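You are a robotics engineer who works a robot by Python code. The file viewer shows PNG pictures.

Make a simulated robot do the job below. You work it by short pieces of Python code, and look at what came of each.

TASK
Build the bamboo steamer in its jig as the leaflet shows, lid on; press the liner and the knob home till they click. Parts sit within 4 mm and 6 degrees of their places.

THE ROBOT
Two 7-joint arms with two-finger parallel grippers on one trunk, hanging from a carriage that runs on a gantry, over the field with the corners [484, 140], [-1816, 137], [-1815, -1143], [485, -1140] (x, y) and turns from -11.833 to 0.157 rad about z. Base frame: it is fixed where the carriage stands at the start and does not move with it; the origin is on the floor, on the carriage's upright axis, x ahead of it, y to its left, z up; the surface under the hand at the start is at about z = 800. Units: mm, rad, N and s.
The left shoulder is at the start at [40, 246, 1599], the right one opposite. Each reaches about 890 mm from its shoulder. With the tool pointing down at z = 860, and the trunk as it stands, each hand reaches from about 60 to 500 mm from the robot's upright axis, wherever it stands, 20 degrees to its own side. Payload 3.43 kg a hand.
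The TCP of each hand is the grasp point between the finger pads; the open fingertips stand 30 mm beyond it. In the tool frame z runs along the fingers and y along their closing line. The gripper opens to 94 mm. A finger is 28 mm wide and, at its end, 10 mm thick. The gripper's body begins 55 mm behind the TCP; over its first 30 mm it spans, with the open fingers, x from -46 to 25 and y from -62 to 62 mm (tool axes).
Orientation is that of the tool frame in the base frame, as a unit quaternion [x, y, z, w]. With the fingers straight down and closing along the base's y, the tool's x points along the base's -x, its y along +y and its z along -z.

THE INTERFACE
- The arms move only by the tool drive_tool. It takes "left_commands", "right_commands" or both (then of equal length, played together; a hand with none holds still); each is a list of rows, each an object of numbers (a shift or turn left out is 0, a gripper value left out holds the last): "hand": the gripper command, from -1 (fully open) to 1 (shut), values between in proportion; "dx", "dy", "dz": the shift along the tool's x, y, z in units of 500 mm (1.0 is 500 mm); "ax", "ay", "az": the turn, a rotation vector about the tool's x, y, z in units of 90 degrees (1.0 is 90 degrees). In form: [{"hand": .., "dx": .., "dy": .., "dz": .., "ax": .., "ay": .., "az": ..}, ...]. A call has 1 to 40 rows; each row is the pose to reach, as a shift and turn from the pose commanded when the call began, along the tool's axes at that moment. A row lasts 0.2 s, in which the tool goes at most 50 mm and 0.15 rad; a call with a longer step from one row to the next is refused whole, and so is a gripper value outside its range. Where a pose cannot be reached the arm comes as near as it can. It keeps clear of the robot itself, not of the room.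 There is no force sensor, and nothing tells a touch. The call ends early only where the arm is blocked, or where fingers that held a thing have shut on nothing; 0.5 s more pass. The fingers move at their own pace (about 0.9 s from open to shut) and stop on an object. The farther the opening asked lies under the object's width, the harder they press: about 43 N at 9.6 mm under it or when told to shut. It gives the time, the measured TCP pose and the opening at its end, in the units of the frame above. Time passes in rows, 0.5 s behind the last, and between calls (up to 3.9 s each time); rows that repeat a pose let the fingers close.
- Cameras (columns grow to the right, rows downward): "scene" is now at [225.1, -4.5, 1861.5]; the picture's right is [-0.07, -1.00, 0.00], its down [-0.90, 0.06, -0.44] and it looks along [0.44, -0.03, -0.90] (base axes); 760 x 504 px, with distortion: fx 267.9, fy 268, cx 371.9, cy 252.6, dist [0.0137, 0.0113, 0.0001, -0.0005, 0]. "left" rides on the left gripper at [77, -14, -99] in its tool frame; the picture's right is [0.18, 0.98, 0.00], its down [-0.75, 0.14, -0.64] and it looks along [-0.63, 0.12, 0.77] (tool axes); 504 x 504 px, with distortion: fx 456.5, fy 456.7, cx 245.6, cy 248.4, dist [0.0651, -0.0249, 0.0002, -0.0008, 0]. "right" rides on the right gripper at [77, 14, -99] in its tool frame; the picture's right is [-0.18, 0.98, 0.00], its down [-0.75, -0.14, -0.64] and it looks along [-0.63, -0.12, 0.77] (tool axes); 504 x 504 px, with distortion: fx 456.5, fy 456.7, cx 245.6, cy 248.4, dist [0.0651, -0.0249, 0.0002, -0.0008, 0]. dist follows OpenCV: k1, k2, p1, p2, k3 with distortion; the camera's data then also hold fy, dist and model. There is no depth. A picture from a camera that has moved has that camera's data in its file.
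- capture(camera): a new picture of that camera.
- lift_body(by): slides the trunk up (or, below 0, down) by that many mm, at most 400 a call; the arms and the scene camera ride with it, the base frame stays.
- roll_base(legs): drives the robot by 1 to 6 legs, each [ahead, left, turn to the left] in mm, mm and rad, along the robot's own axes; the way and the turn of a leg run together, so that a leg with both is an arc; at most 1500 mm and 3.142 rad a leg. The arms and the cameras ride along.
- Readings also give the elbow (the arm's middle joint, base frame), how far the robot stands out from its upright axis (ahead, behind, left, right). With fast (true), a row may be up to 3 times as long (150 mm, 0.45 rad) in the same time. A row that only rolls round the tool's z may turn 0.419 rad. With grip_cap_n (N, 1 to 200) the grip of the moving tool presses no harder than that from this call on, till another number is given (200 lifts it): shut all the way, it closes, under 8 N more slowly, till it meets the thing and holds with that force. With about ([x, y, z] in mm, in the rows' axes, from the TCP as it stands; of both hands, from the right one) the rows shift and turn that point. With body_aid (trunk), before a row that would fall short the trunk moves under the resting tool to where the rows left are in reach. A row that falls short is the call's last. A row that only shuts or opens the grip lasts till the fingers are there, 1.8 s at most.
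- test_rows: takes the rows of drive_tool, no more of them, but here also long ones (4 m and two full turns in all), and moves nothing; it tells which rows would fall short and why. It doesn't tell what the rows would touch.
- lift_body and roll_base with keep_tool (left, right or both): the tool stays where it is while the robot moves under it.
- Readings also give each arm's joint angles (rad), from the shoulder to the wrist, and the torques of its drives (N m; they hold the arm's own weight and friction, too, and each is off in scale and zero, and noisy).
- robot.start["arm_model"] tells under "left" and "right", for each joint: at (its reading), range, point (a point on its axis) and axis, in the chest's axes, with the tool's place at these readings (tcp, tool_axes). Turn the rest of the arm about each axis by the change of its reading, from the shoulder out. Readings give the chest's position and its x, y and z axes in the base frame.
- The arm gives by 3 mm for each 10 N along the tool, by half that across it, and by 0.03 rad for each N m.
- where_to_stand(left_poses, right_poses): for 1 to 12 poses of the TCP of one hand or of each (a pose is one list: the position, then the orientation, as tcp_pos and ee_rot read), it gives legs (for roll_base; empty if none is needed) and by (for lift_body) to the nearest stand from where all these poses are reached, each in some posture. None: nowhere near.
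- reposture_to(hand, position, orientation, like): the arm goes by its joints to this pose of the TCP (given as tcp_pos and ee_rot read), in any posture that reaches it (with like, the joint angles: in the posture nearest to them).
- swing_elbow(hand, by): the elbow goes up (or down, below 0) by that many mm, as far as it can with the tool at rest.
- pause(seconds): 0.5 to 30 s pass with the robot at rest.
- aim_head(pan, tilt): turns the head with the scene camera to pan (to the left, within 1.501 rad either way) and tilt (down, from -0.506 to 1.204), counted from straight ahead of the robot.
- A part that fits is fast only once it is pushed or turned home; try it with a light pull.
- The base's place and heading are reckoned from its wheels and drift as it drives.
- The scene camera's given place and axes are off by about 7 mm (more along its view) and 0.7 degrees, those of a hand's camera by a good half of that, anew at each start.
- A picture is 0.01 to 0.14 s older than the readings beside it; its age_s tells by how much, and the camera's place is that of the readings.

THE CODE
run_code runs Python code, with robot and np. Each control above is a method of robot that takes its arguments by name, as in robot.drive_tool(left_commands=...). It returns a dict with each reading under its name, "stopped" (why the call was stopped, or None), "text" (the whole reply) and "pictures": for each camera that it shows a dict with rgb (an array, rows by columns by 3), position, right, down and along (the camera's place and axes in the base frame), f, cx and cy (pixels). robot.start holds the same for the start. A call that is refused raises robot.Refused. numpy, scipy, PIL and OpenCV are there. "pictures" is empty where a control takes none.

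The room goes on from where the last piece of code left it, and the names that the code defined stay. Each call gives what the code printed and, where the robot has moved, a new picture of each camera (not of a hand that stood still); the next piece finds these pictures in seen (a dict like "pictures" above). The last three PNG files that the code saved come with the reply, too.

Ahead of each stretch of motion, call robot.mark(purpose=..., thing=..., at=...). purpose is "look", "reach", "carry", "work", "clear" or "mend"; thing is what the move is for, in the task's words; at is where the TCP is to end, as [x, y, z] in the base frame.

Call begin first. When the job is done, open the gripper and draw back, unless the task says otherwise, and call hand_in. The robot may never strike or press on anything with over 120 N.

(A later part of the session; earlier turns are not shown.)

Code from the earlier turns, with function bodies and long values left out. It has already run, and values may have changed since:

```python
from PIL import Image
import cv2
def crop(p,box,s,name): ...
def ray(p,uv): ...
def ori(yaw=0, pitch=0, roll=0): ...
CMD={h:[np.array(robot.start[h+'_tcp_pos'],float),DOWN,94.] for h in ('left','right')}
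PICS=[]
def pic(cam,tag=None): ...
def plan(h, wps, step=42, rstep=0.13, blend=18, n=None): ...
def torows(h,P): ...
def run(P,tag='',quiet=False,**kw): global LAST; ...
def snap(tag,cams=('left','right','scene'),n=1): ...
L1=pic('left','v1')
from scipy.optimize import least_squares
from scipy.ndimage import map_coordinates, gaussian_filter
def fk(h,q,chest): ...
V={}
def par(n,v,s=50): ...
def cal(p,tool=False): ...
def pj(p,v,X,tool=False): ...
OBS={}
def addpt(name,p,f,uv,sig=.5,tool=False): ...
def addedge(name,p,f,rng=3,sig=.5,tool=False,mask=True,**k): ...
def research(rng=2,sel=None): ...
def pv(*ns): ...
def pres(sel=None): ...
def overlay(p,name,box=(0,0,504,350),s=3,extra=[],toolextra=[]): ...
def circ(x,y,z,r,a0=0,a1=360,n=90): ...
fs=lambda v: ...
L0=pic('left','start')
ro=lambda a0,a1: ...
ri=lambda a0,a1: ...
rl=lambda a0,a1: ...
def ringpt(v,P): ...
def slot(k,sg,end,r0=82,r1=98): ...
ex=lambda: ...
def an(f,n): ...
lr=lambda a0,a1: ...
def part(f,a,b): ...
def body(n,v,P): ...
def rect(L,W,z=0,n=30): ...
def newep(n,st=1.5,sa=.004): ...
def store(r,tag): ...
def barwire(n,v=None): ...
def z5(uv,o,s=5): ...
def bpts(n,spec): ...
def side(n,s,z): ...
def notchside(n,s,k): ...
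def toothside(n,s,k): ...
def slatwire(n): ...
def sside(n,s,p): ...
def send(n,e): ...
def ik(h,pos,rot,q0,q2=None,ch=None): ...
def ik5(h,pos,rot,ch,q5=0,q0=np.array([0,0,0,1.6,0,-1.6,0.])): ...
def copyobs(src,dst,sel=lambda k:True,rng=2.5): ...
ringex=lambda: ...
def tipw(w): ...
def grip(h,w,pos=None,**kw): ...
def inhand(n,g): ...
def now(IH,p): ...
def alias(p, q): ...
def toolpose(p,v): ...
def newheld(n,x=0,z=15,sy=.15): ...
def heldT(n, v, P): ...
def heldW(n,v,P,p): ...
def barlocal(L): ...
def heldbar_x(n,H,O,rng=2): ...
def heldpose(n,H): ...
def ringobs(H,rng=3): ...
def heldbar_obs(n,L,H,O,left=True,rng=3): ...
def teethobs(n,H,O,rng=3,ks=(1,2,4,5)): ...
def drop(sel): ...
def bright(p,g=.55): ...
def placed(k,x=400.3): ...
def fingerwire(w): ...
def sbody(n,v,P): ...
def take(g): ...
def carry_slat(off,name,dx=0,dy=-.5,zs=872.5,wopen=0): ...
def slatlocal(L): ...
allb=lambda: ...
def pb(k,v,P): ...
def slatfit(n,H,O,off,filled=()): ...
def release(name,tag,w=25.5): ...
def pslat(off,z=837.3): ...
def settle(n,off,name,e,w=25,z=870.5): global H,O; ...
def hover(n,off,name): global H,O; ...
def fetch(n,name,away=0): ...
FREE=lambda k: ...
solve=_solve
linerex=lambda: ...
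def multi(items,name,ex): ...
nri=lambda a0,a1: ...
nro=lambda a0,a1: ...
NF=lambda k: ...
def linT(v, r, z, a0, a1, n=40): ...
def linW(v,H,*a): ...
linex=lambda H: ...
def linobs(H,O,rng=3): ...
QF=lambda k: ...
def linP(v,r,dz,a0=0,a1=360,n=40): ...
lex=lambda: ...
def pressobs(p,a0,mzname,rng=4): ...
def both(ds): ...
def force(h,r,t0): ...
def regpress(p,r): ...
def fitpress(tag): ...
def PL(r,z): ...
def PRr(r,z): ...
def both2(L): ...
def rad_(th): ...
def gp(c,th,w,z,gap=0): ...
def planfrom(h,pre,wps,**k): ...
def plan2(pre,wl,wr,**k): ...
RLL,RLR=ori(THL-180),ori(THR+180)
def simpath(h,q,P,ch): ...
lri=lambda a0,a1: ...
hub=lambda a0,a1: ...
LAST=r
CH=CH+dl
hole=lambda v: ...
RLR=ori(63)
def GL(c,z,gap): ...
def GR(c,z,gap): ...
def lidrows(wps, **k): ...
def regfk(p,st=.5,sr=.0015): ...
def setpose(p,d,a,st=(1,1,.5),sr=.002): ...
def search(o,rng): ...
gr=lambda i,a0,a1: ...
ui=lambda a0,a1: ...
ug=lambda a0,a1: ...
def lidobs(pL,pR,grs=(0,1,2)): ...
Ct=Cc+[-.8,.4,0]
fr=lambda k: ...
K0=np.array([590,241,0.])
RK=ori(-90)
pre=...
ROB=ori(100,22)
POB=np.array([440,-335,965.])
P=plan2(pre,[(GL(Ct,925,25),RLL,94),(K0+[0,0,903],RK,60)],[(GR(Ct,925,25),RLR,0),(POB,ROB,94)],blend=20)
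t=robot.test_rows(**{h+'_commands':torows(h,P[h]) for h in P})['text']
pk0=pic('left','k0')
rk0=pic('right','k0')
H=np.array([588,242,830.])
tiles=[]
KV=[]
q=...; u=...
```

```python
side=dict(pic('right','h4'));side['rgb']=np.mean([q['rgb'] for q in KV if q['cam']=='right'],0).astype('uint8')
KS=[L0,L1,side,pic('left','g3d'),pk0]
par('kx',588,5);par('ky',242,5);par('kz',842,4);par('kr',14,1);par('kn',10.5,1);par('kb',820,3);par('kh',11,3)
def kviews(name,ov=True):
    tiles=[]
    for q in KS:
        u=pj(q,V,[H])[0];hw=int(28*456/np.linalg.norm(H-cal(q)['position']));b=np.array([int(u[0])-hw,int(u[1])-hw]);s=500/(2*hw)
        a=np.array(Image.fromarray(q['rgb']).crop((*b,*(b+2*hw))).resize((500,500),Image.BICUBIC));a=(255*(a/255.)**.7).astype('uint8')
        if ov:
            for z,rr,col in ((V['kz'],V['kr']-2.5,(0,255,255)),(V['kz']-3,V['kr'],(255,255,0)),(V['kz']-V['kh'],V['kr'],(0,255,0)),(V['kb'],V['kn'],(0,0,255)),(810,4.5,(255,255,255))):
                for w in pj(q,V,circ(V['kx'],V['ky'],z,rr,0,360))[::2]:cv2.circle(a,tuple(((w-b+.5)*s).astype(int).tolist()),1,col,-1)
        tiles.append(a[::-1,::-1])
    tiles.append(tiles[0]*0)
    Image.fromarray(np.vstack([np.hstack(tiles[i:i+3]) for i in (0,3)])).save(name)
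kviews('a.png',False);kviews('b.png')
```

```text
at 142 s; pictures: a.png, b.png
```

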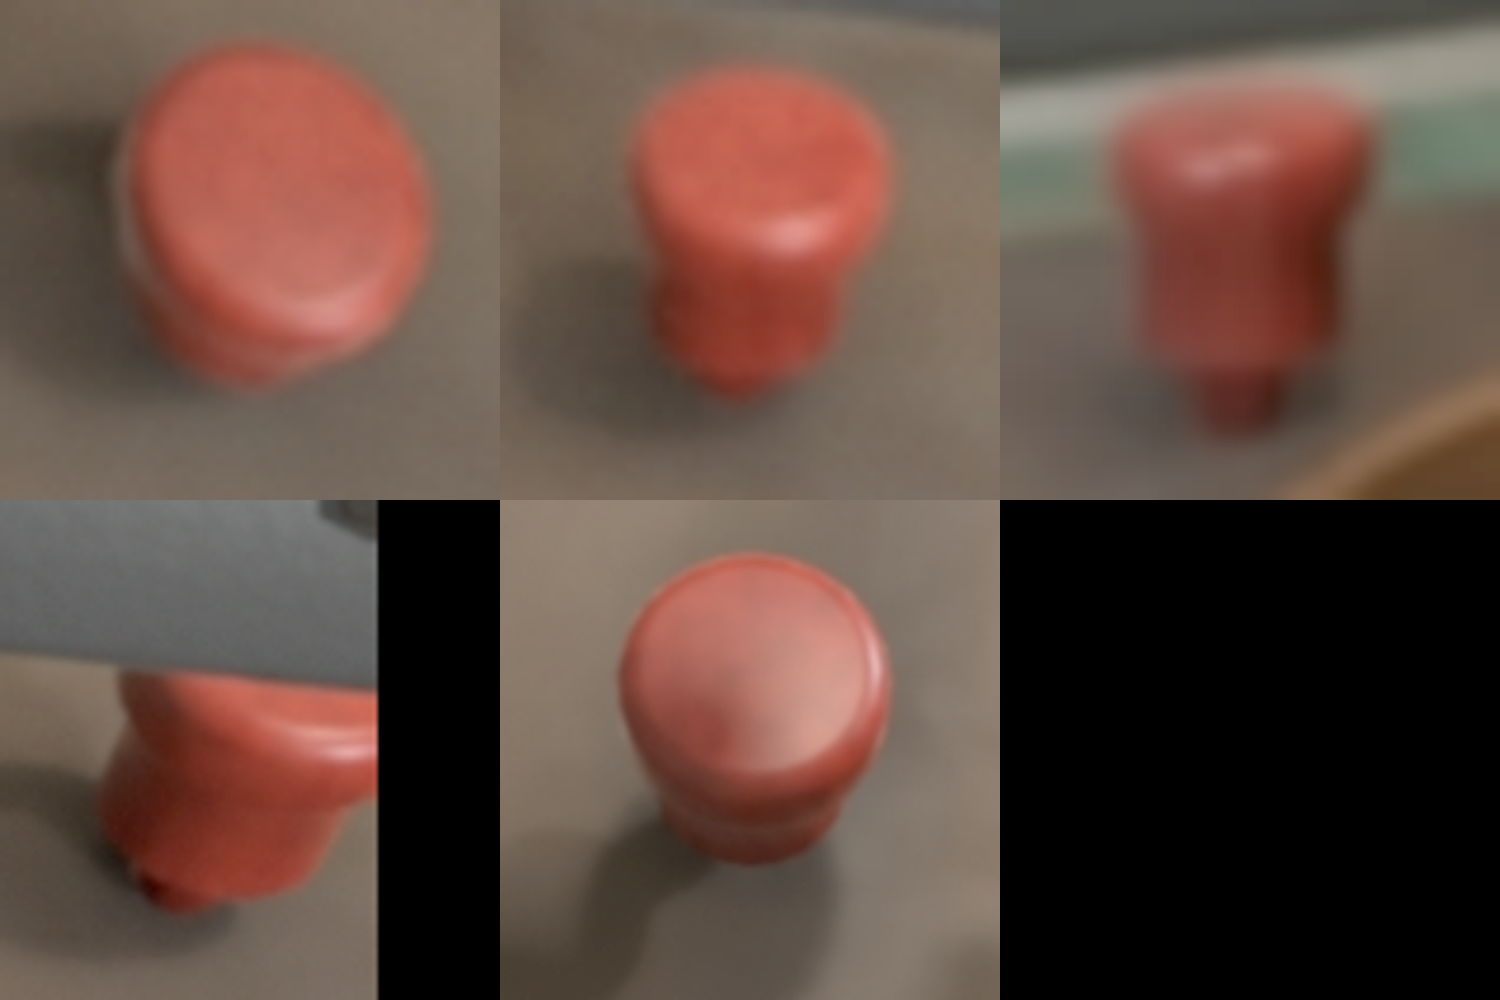

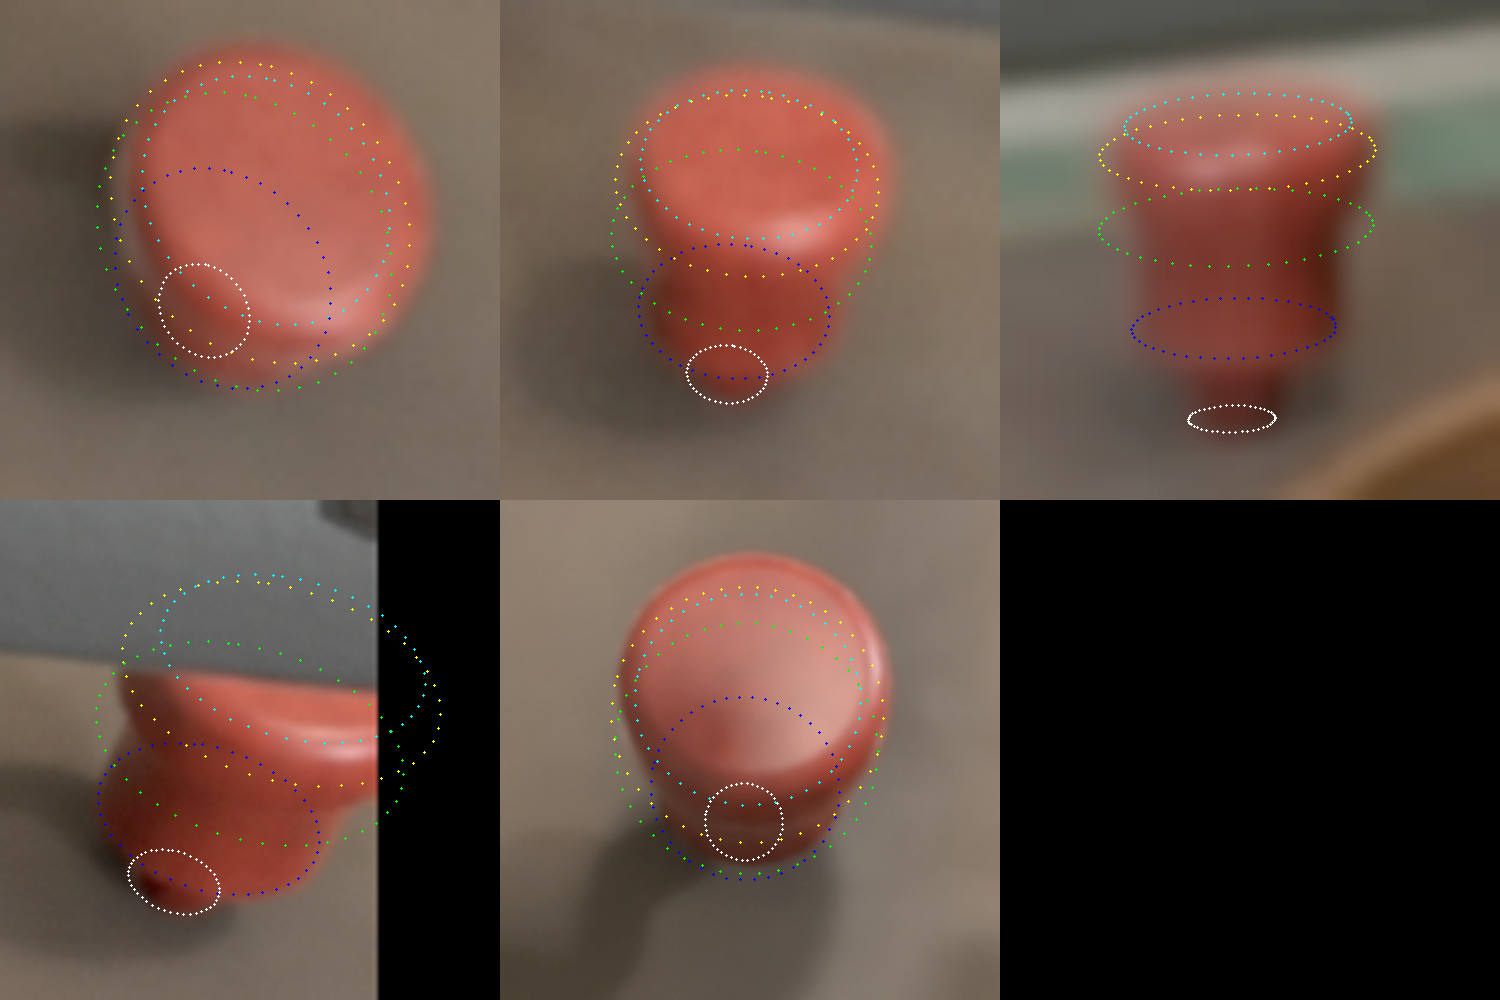

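```python
ANG=np.radians(np.arange(0,360,10));DIRS=np.c_[np.cos(ANG),np.sin(ANG)]
def redsup(q,X,rad=30):
    u=pj(q,V,[X])[0];hw=int(rad*456/np.linalg.norm(X-cal(q)['position']));b=np.array([int(u[0])-hw,int(u[1])-hw]);s=6
    a=np.array(Image.fromarray(q['rgb']).crop((*b,*(b+2*hw))).resize((2*hw*s,2*hw*s),Image.BILINEAR)).astype(float)
    m=(a[...,0]-a[...,1])/(a[...,0]+a[...,1]+10);th=.5*(np.median(m[m>.3])+np.median(m[m<.2]))*.92
    n,lab,st,_=cv2.connectedComponentsWithStats((m>th).astype('uint8'));yy,xx=np.nonzero(lab==1+st[1:,4].argmax())
    return ((np.c_[xx,yy]+.5)/s-.5+b).dot(DIRS.T).max(0)
def kprof(kz,kr,kn,kb):return [(810,3.8),(811,4.6),(kb,kn),(kz-7,kr-.6),(kz-4.5,kr),(kz-2,kr-.3),(kz-.7,kr-1),(kz,kr-2.2)]
def kpts(x,y,*pr):return np.vstack([circ(x,y,z,rr,0,360) for z,rr in kprof(*pr)])
views=[L0,L1,side,pk0];S=[redsup(q,H) for q in views]
def f(x):
    out=[]
    for i,(q,s) in enumerate(zip(views,S)):
        X=kpts(*x[:6])+x[6+3*i:9+3*i];out.append((pj(q,V,X).dot(DIRS.T).max(0)-s)/.6)
    return np.r_[np.concatenate(out),x[6:]/np.array([.7]*6+[1.2]*3+[.7,.7,.4])]
s=least_squares(f,np.r_[588,241,844,13.5,10.5,818,np.zeros(12)]);print(s.x[:6],s.x[6:].reshape(-1,3),s.fun[:144].reshape(4,-1).std(1))
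KP=s.x[2:6];kc=s.x[:2]+s.x[15:17];T,R=toolpose(pk0,V);print('knob as seen now',kc,'tool',T,'cmd',pk0['cmd'][0])
```

```text
[588.31 240.48 843.96  14.26  11.58 820.21] [[ 0.72  0.14  0.63]
 [-0.24  0.39  0.22]
 [ 0.37  1.15 -1.5 ]
 [-0.6  -0.92  0.26]] [0.52 0.55 0.27 0.67]
knob as seen now [587.7  239.57] tool [591.14 241.17 902.96] cmd [590. 241. 903.]
at 142 s; pictures: none, as the robot has not moved
```

```python
KG=np.array([586.7,239.8,857.5])
Pk=plan('left',[(KG+[0,0,22],RK,44),(KG,RK,38)],step=20)
Pk+=[(KG,RK,0),(KG,RK,0)]
r=run({'left':Pk},'k1');snap('k1',('left',),n=4);pk1=pic('left','k1')
overlay(pk1,'a.png',box=(120,80,380,300),s=5,extra=[kpts(*kc,*KP)[::3]])
```

```text
left t 144.1 pos [588.9, 239.8, 856.0] err [ 2.2  0.  -1.5] rot err [-0.08 -0.08 -0.08] w 25.9 stop None chest [189.2, -185.2, 1469.3]
   q [0.028, 0.101, 0.468, 1.344, -0.461, -1.395, -1.59] tau [9.05, 6.38, 0.08, 8.32, 0.07, 0.03, -0.03]
at 144 s; pictures: scene, left, a.png
```

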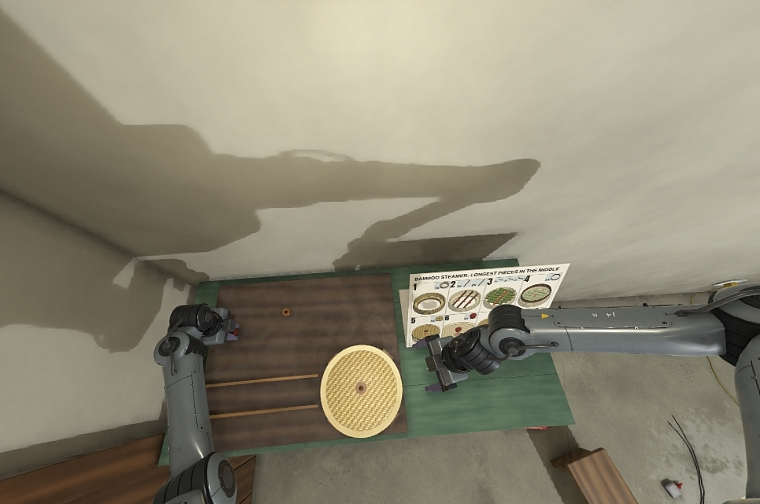

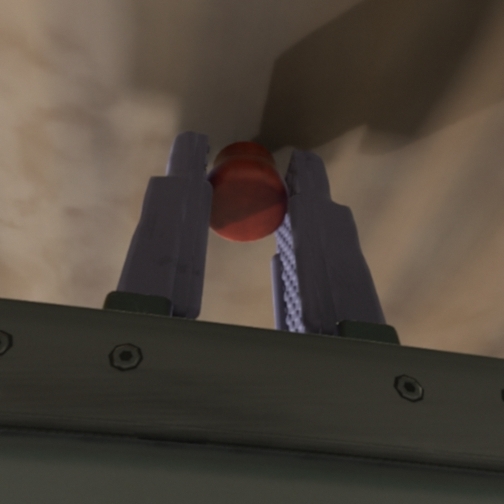

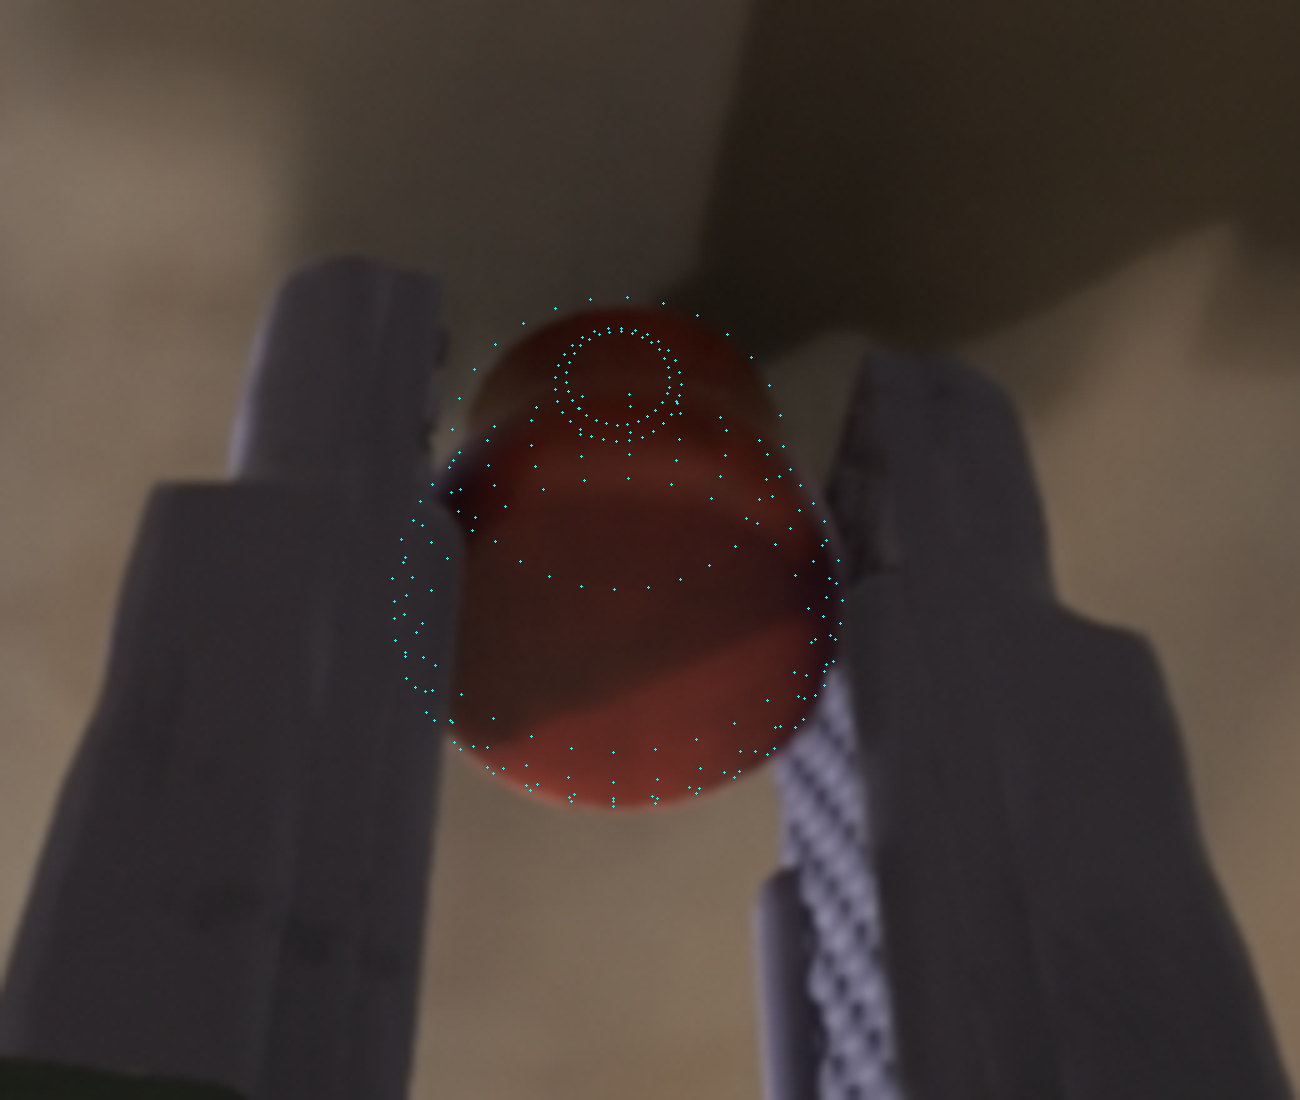

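```python
robot.mark(purpose='carry',thing='knob',at=[399.2,-158.7,933])
KH=np.array([399.2,-158.7,962])
wp=[(KG+[0,0,30],RK,0),([480,5,964],RK,0),(KH+[6,14,3],RK,0),(KH,RK,0)]
Pk=plan('left',wp,blend=30)
t=robot.test_rows(left_commands=torows('left',Pk))['text'];print(t);assert 'every row' in t
r=run({'left':Pk},'k2');snap('k2',('left','right'),n=5);pk2=pic('left','k2');rk2=pic('right','k2')
hb=[circ(V['ux'],V['uy'],894,rr,0,360)[::2] for rr in(15.5,6.3)]
overlay(pk2,'a.png',box=(170,80,320,250),s=7,extra=hb)
T,R=toolpose(pk2,V);T1,R1_=toolpose(pk1,V);KT=(kpts(*kc,*KP)-T1)@R1_
overlay(rk2,'b.png',box=(255,245,345,325),s=13,extra=hb+[(KT@R.T+T)[::3]])
```

```text
every row is in reach
left t 147.4 pos [397.4, -156.4, 962.9] err [-1.8  2.3  0.9] rot err [ 0.  0. -0.] w 25.9 stop None chest [189.2, -185.2, 1469.3]
   q [-0.29, 0.197, -0.724, 2.033, -0.41, -1.696, -0.421] tau [0.5, -3.61, -1.29, 8.98, 0.08, 0.0, 0.06]
at 147 s; pictures: scene, left, a.png, b.png
```

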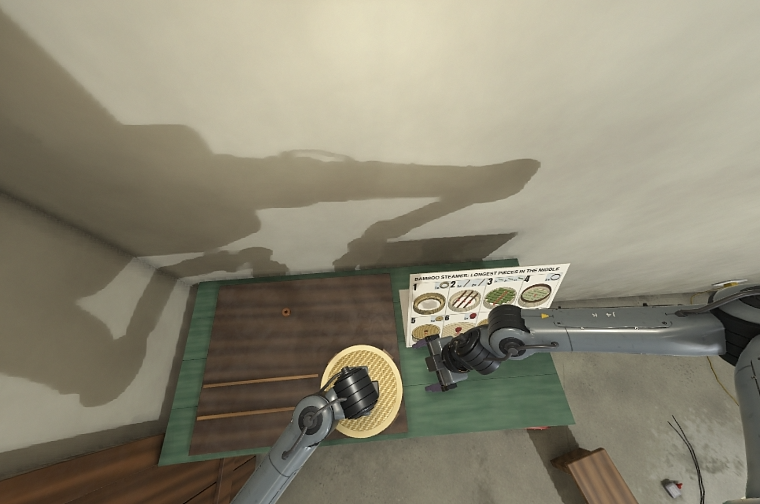

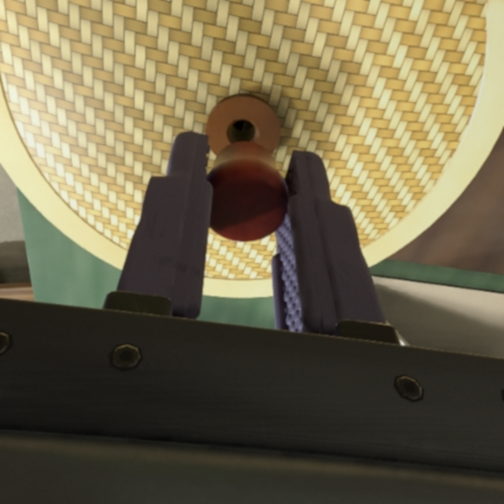

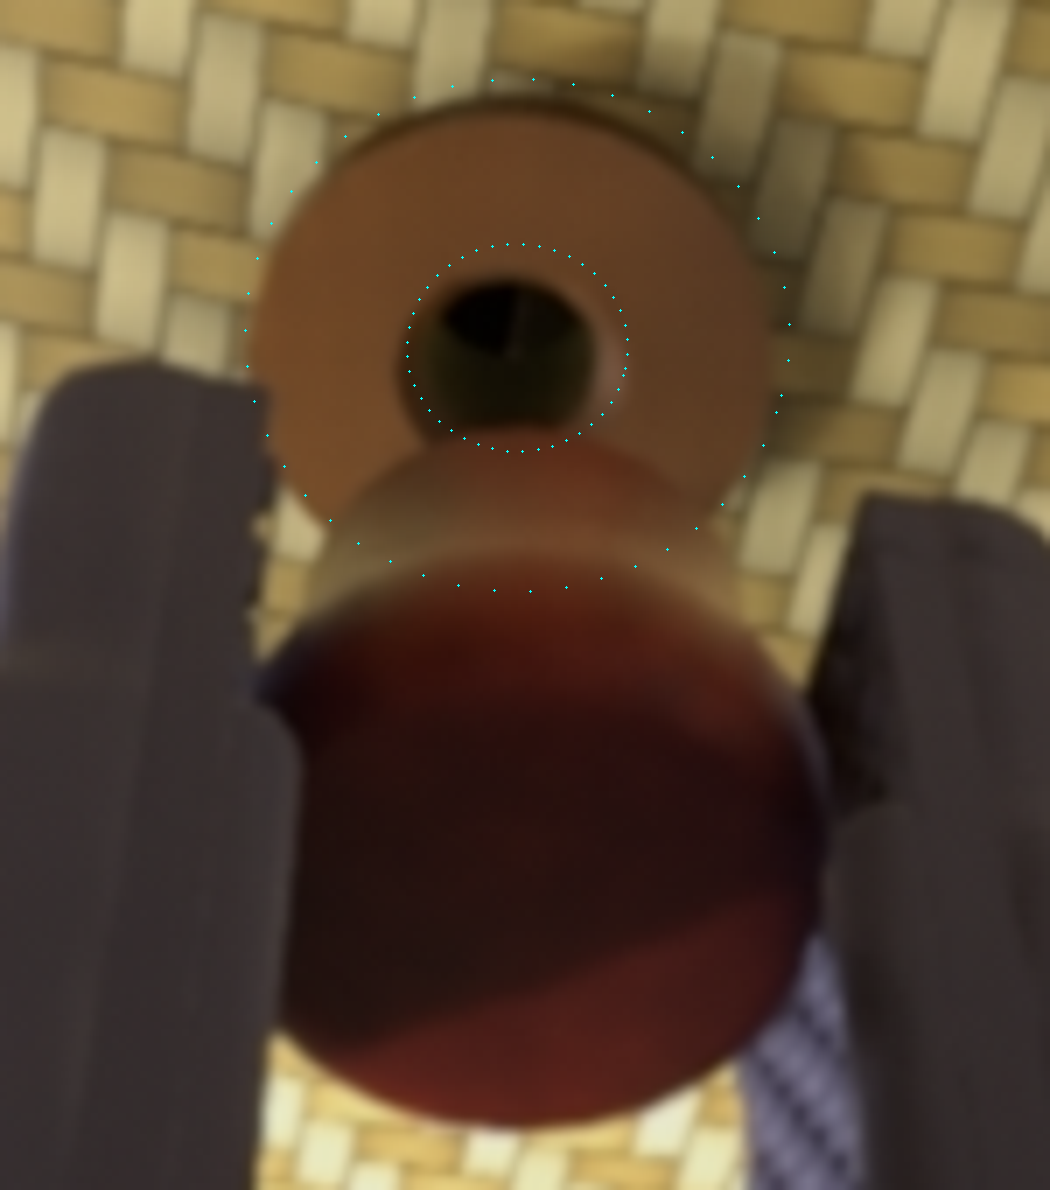

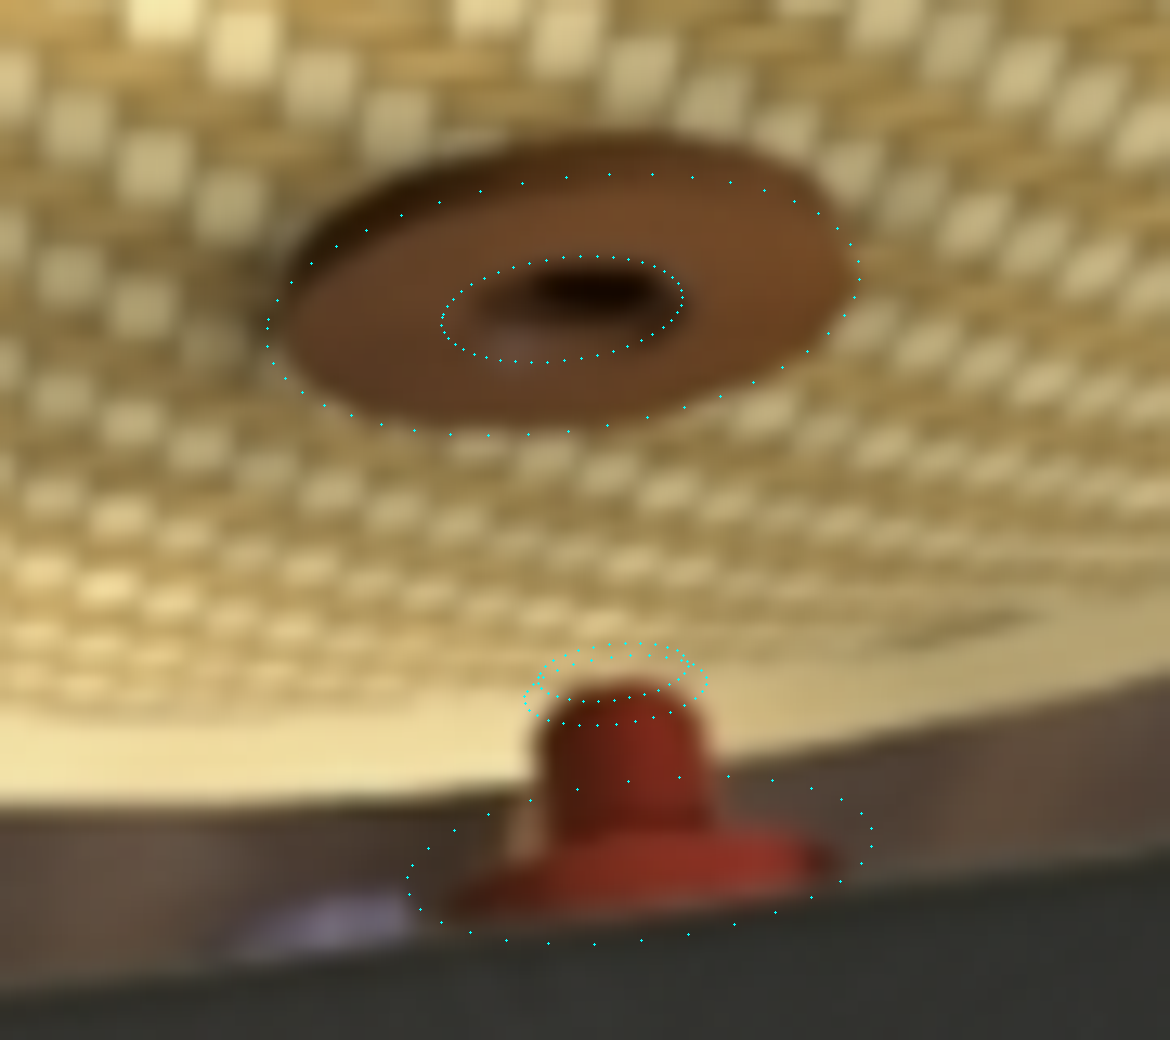

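```python
OBS.clear()
for p in (pk2,rk2):setpose(p,[0,0,0],[0,0,0],st=(1.2,1.2,.8),sr=.0015)
par('ux',399.8,.6);par('uy',-158.4,.6);par('uz',856.3,.5);par('uh',37.8,.8);par('rh',15,.5);par('ut',21.3,.8);par('urt',113,.4);par('uri',97,1);par('ui',21.5,1)
uh=lambda a0,a1:(lambda v:circ(v['ux'],v['uy'],v['uz']+v['uh'],v['rh'],a0,a1))
ut=lambda a0,a1:(lambda v:circ(v['ux'],v['uy'],v['uz']+v['ut'],v['urt'],a0,a1))
hc=lambda v:np.array([[v['ux'],v['uy'],v['uz']+v['uh']]])
addpt('hole',pk2,hc,[[170+512/7-.5,80+363/7-.5]],sig=.4)
addpt('hole',rk2,hc,[[255+571/13-.5,245+316/13-.5]],sig=.4)
addedge('t1',pk2,ut(185,230),rng=4,mask=False);addedge('t2',pk2,ut(293,350),rng=4,mask=False);addedge('t3',pk2,ut(252,267),rng=4,mask=False)
addedge('t1',rk2,ut(-15,70),rng=3,mask=False)
addedge('h1',pk2,uh(150,205),rng=3,mask=False);addedge('h1',rk2,uh(40,160),rng=2,mask=False)
addedge('ug',rk2,ug(-115,-40),rng=3,line=True);addedge('g1',rk2,gr(1,-115,-60),rng=3,line=True);addedge('g0',rk2,gr(0,-115,-60),rng=3,line=True)
fr=lambda k:k in('ux','uy','uz','uh','rh','ut','urt') or k.startswith(('left_k2_','right_k2_'))
for i in range(3):solve(fr);research(2)
solve(fr);pv('ux','uy','uz','uh','rh','ut','urt');pv(*['left_k2_%d'%i for i in range(6)]);pv(*['right_k2_%d'%i for i in range(6)]);pres()
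T,R=toolpose(pk2,V);print('tool',T,'cmd',CMD['left'][0],'hub in tool',(hc(V)[0]-T)@R)
tip=(np.r_[kc,810]-T1)@R1_;print('peg tip in tool',tip,'world',R@tip+T)
# peg tip from right view, on the plane y = modelled
c=cal(rk2);d=np.ravel(ray(c,(255+618/13-.5,245+705/13-.5)));print('peg by right cam',c['position']+d*((R@tip+T)[1]-c['position'][1])/d[1])
overlay(pk2,'a.png',box=(170,80,320,250),s=7,toolextra=[circ(tip[0],tip[1],z,rr,0,360) for z,rr in((13.5,12),(17,14),(37,10.8))])
```

```text
ux=399.53±0.29  uy=-158.30±0.35  uz=856.44±0.35  uh=38.02±0.32  rh=14.77±0.14  ut=20.95±0.38  urt=112.95±0.26
left_k2_0=0.05±0.34  left_k2_1=0.58±0.48  left_k2_2=-0.15±0.54  left_k2_3=0.02±0.08  left_k2_4=-0.09±0.06  left_k2_5=0.00±0.09
right_k2_0=0.30±0.37  right_k2_1=-0.22±0.43  right_k2_2=0.24±0.50  right_k2_3=0.01±0.07  right_k2_4=-0.02±0.08  right_k2_5=-0.00±0.08
left_k2_hole [-0.3 -0.1]; right_k2_hole [ 0. -0.]; left_k2_t1 n52 -0.08/0.10; left_k2_t2 n57 0.07/0.11; left_k2_t3 n0 0.00/0.00; right_k2_t1 n90 0.03/0.06; left_k2_h1 n90 0.13/0.38; right_k2_h1 n90 -0.02/0.11; right_k2_ug n87 -0.00/0.00; right_k2_g1 n90 -0.00/0.00; right_k2_g0 n90 -0.00/0.00
tool [ 399.86 -157.7   961.81] cmd [ 399.2 -158.7  962. ] hub in tool [-0.63 -0.37 67.35]
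peg tip in tool [-0.41 -0.08 47.46] world [ 399.8  -158.09  914.35]
peg by right cam [ 399.85 -158.09  916.21]
at 147 s; pictures: a.png
```

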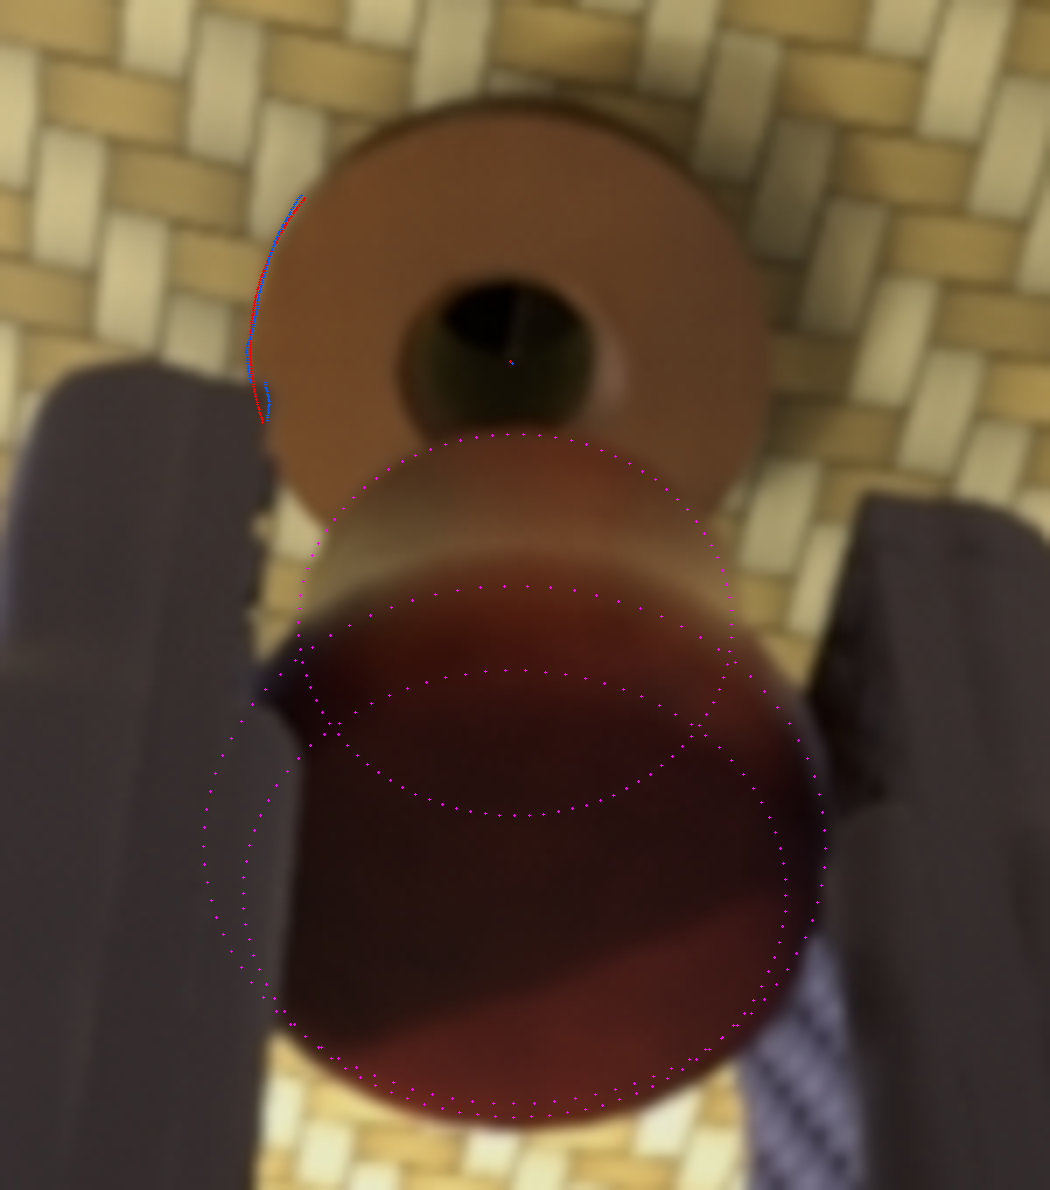

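```python
KI=np.array([398.9,-159.5,0])
r=run({'left':[(KI+[0,0,z],RK,0) for z in (957,950,944,939,934.5,931,929)]},'k3');snap('k3',('left','right'),n=5)
def kshow(tags,name='a.png'):
    A=[np.array(Image.fromarray(pic('right',t)['rgb']).crop((262,250,337,325)).resize((500,500),Image.BICUBIC).rotate(180)) for t in tags]
    B=[np.array(Image.fromarray(pic('left',t)['rgb']).crop((165,95,325,255)).resize((500,500),Image.BICUBIC).rotate(180)) for t in tags]
    Image.fromarray((255*(np.vstack([np.hstack(A),np.hstack(B)])/255.)**.75).astype('uint8')).save(name)
kshow(['k2','k3']);print(fk('left',pk2['q'],CH)[0],fk('left',LAST['left_joint angles'],CH)[0])
```

```text
left t 149.1 pos [398.6, -157.5, 931.1] err [-0.3  2.   2.1] rot err [ 0.    0.   -0.16] w 25.9 stop None chest [189.2, -185.2, 1469.3]
   q [-0.253, 0.223, -0.757, 1.939, -0.405, -1.607, -0.384] tau [1.15, -2.69, -0.08, 7.08, -0.03, 0.22, -0.07]
[ 398.15 -156.44  961.2 ] [ 398.51 -157.84  929.22]
at 149 s; pictures: scene, left, a.png
```

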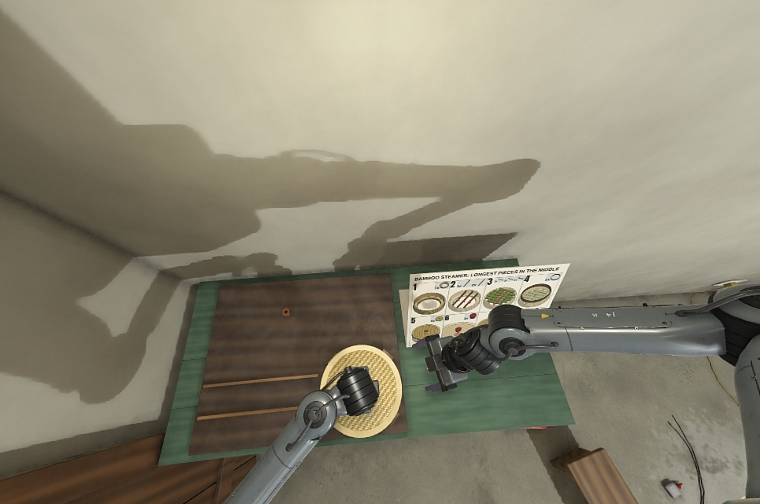

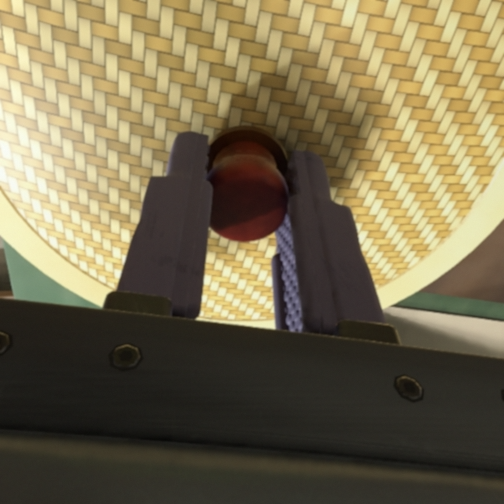

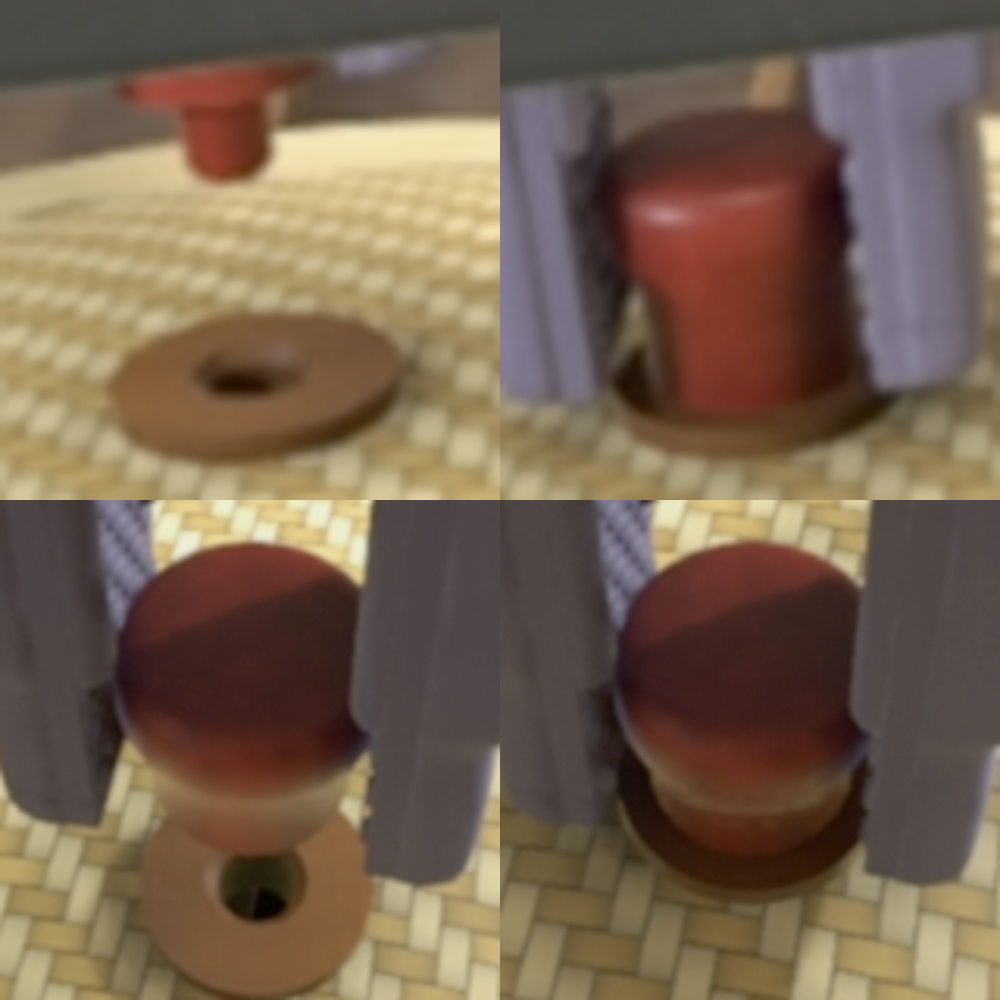

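```python
robot.mark(purpose='work',thing='knob',at=[398.9,-159.5,928])
r=run({'left':[(KI+[0,0,z],RK,0) for z in (926,922,918.5,916.5)]},'k4');snap('k4',('left','right'),n=5)
kshow(['k3','k4']);print(fk('left',LAST['left_joint angles'],CH)[0])
def shift(a,b,box):
    A=a['rgb'].astype('f')[box[1]:box[3],box[0]:box[2]];yy,xx=np.mgrid[box[1]:box[3],box[0]:box[2]];B=b['rgb'].astype('f')
    f=lambda d:np.concatenate([(map_coordinates(B[...,c],[yy+d[1],xx+d[0]],order=3)*d[2]-A[...,c]).ravel() for c in range(3)]).astype(float)
    return least_squares(f,[0.1,0.1,1],diff_step=1e-2).x[:2]
for nm,box in (('knob top',(285,290,320,312)),('lid',(230,200,330,250))):print(nm,shift(pic('right','k3'),pic('right','k4'),box))
print('in hand',shift(pic('left','k3'),pic('left','k4'),(215,225,275,248)))
```

```text
left t 150.3 pos [398.6, -158.0, 926.7] err [-0.3  1.5 10.2] rot err [-0.08 -0.24 -0.16] w 25.9 stop None chest [190.3, -184.6, 1469.6]
   q [-0.243, 0.23, -0.771, 1.929, -0.403, -1.595, -0.37] tau [0.03, 0.8, 0.16, -0.68, 0.38, 1.35, 0.03]
[ 398.39 -159.09  926.06]
knob top [ 0.03 -0.29]
lid [-0.31 -0.29]
in hand [-0.2   5.08]
at 150 s; pictures: scene, left, a.png
```

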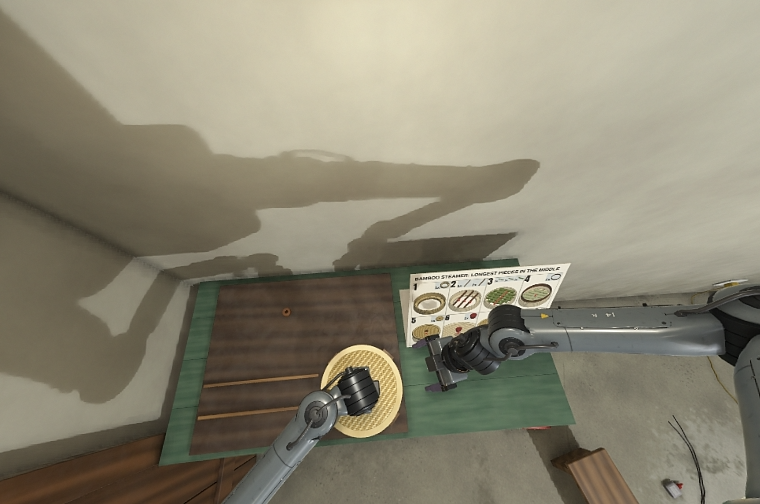

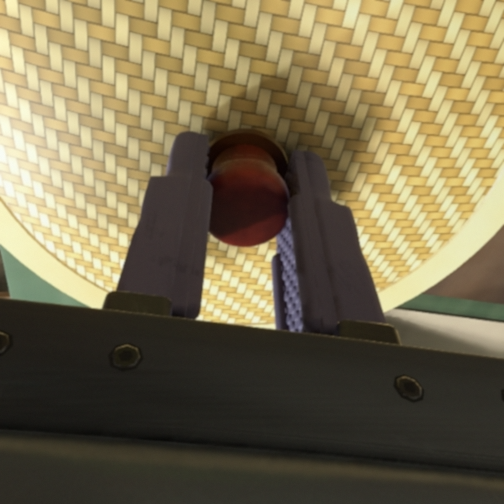

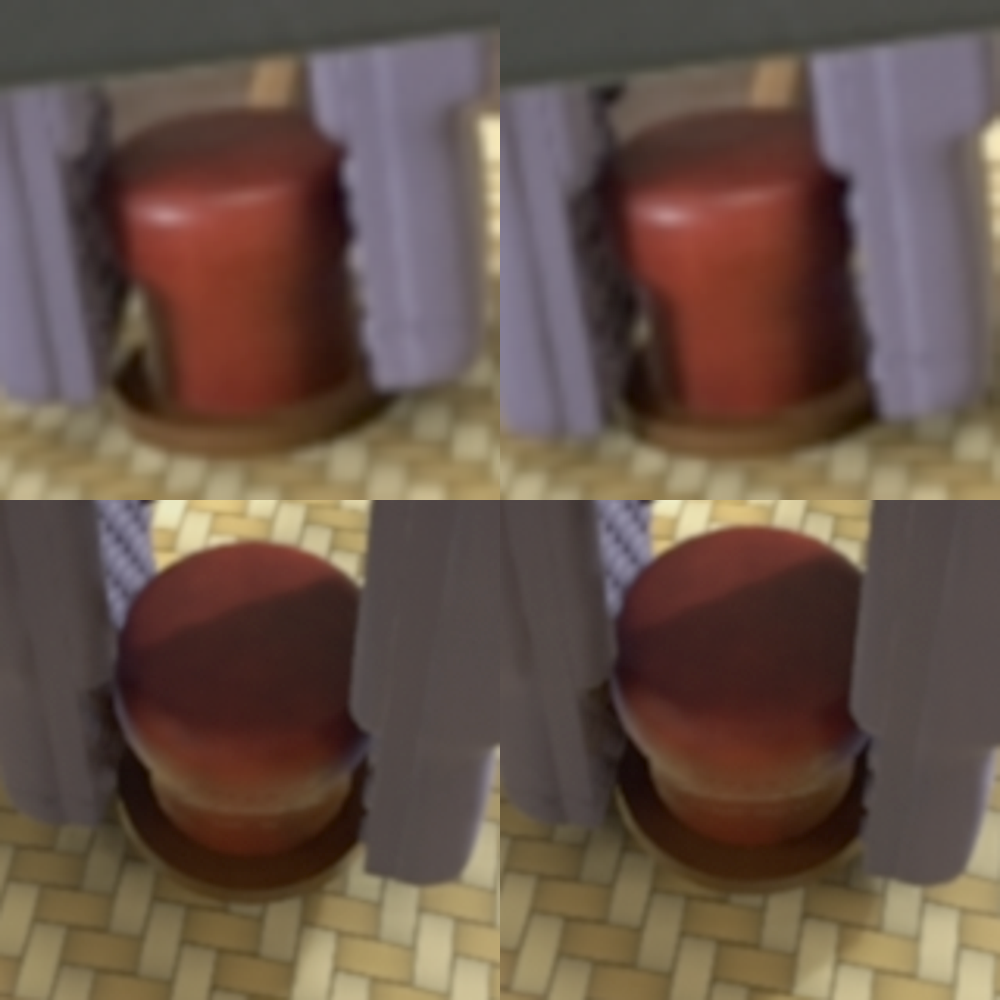

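```python
robot.mark(purpose='work',thing='knob',at=[398.9,-159.5,931])
r=run({'left':[(KI+[0,0,z],RK,0) for z in (921,926,929.5,931.2)]},'k5');snap('k5',('left','right'),n=5)
kshow(['k3','k4','k5']);print(fk('left',LAST['left_joint angles'],CH)[0])
```

```text
left t 151.6 pos [398.4, -159.0, 931.2] err [-0.5  0.5  0. ] rot err [-0.16 -0.16 -0.16] w 25.9 stop None chest [190.8, -184.2, 1468.3]
   q [-0.251, 0.227, -0.761, 1.944, -0.405, -1.607, -0.379] tau [1.38, -2.94, -0.73, 9.01, 0.04, -0.12, -0.06]
[ 398.82 -157.8   930.55]
at 152 s; pictures: scene, left, a.png
```

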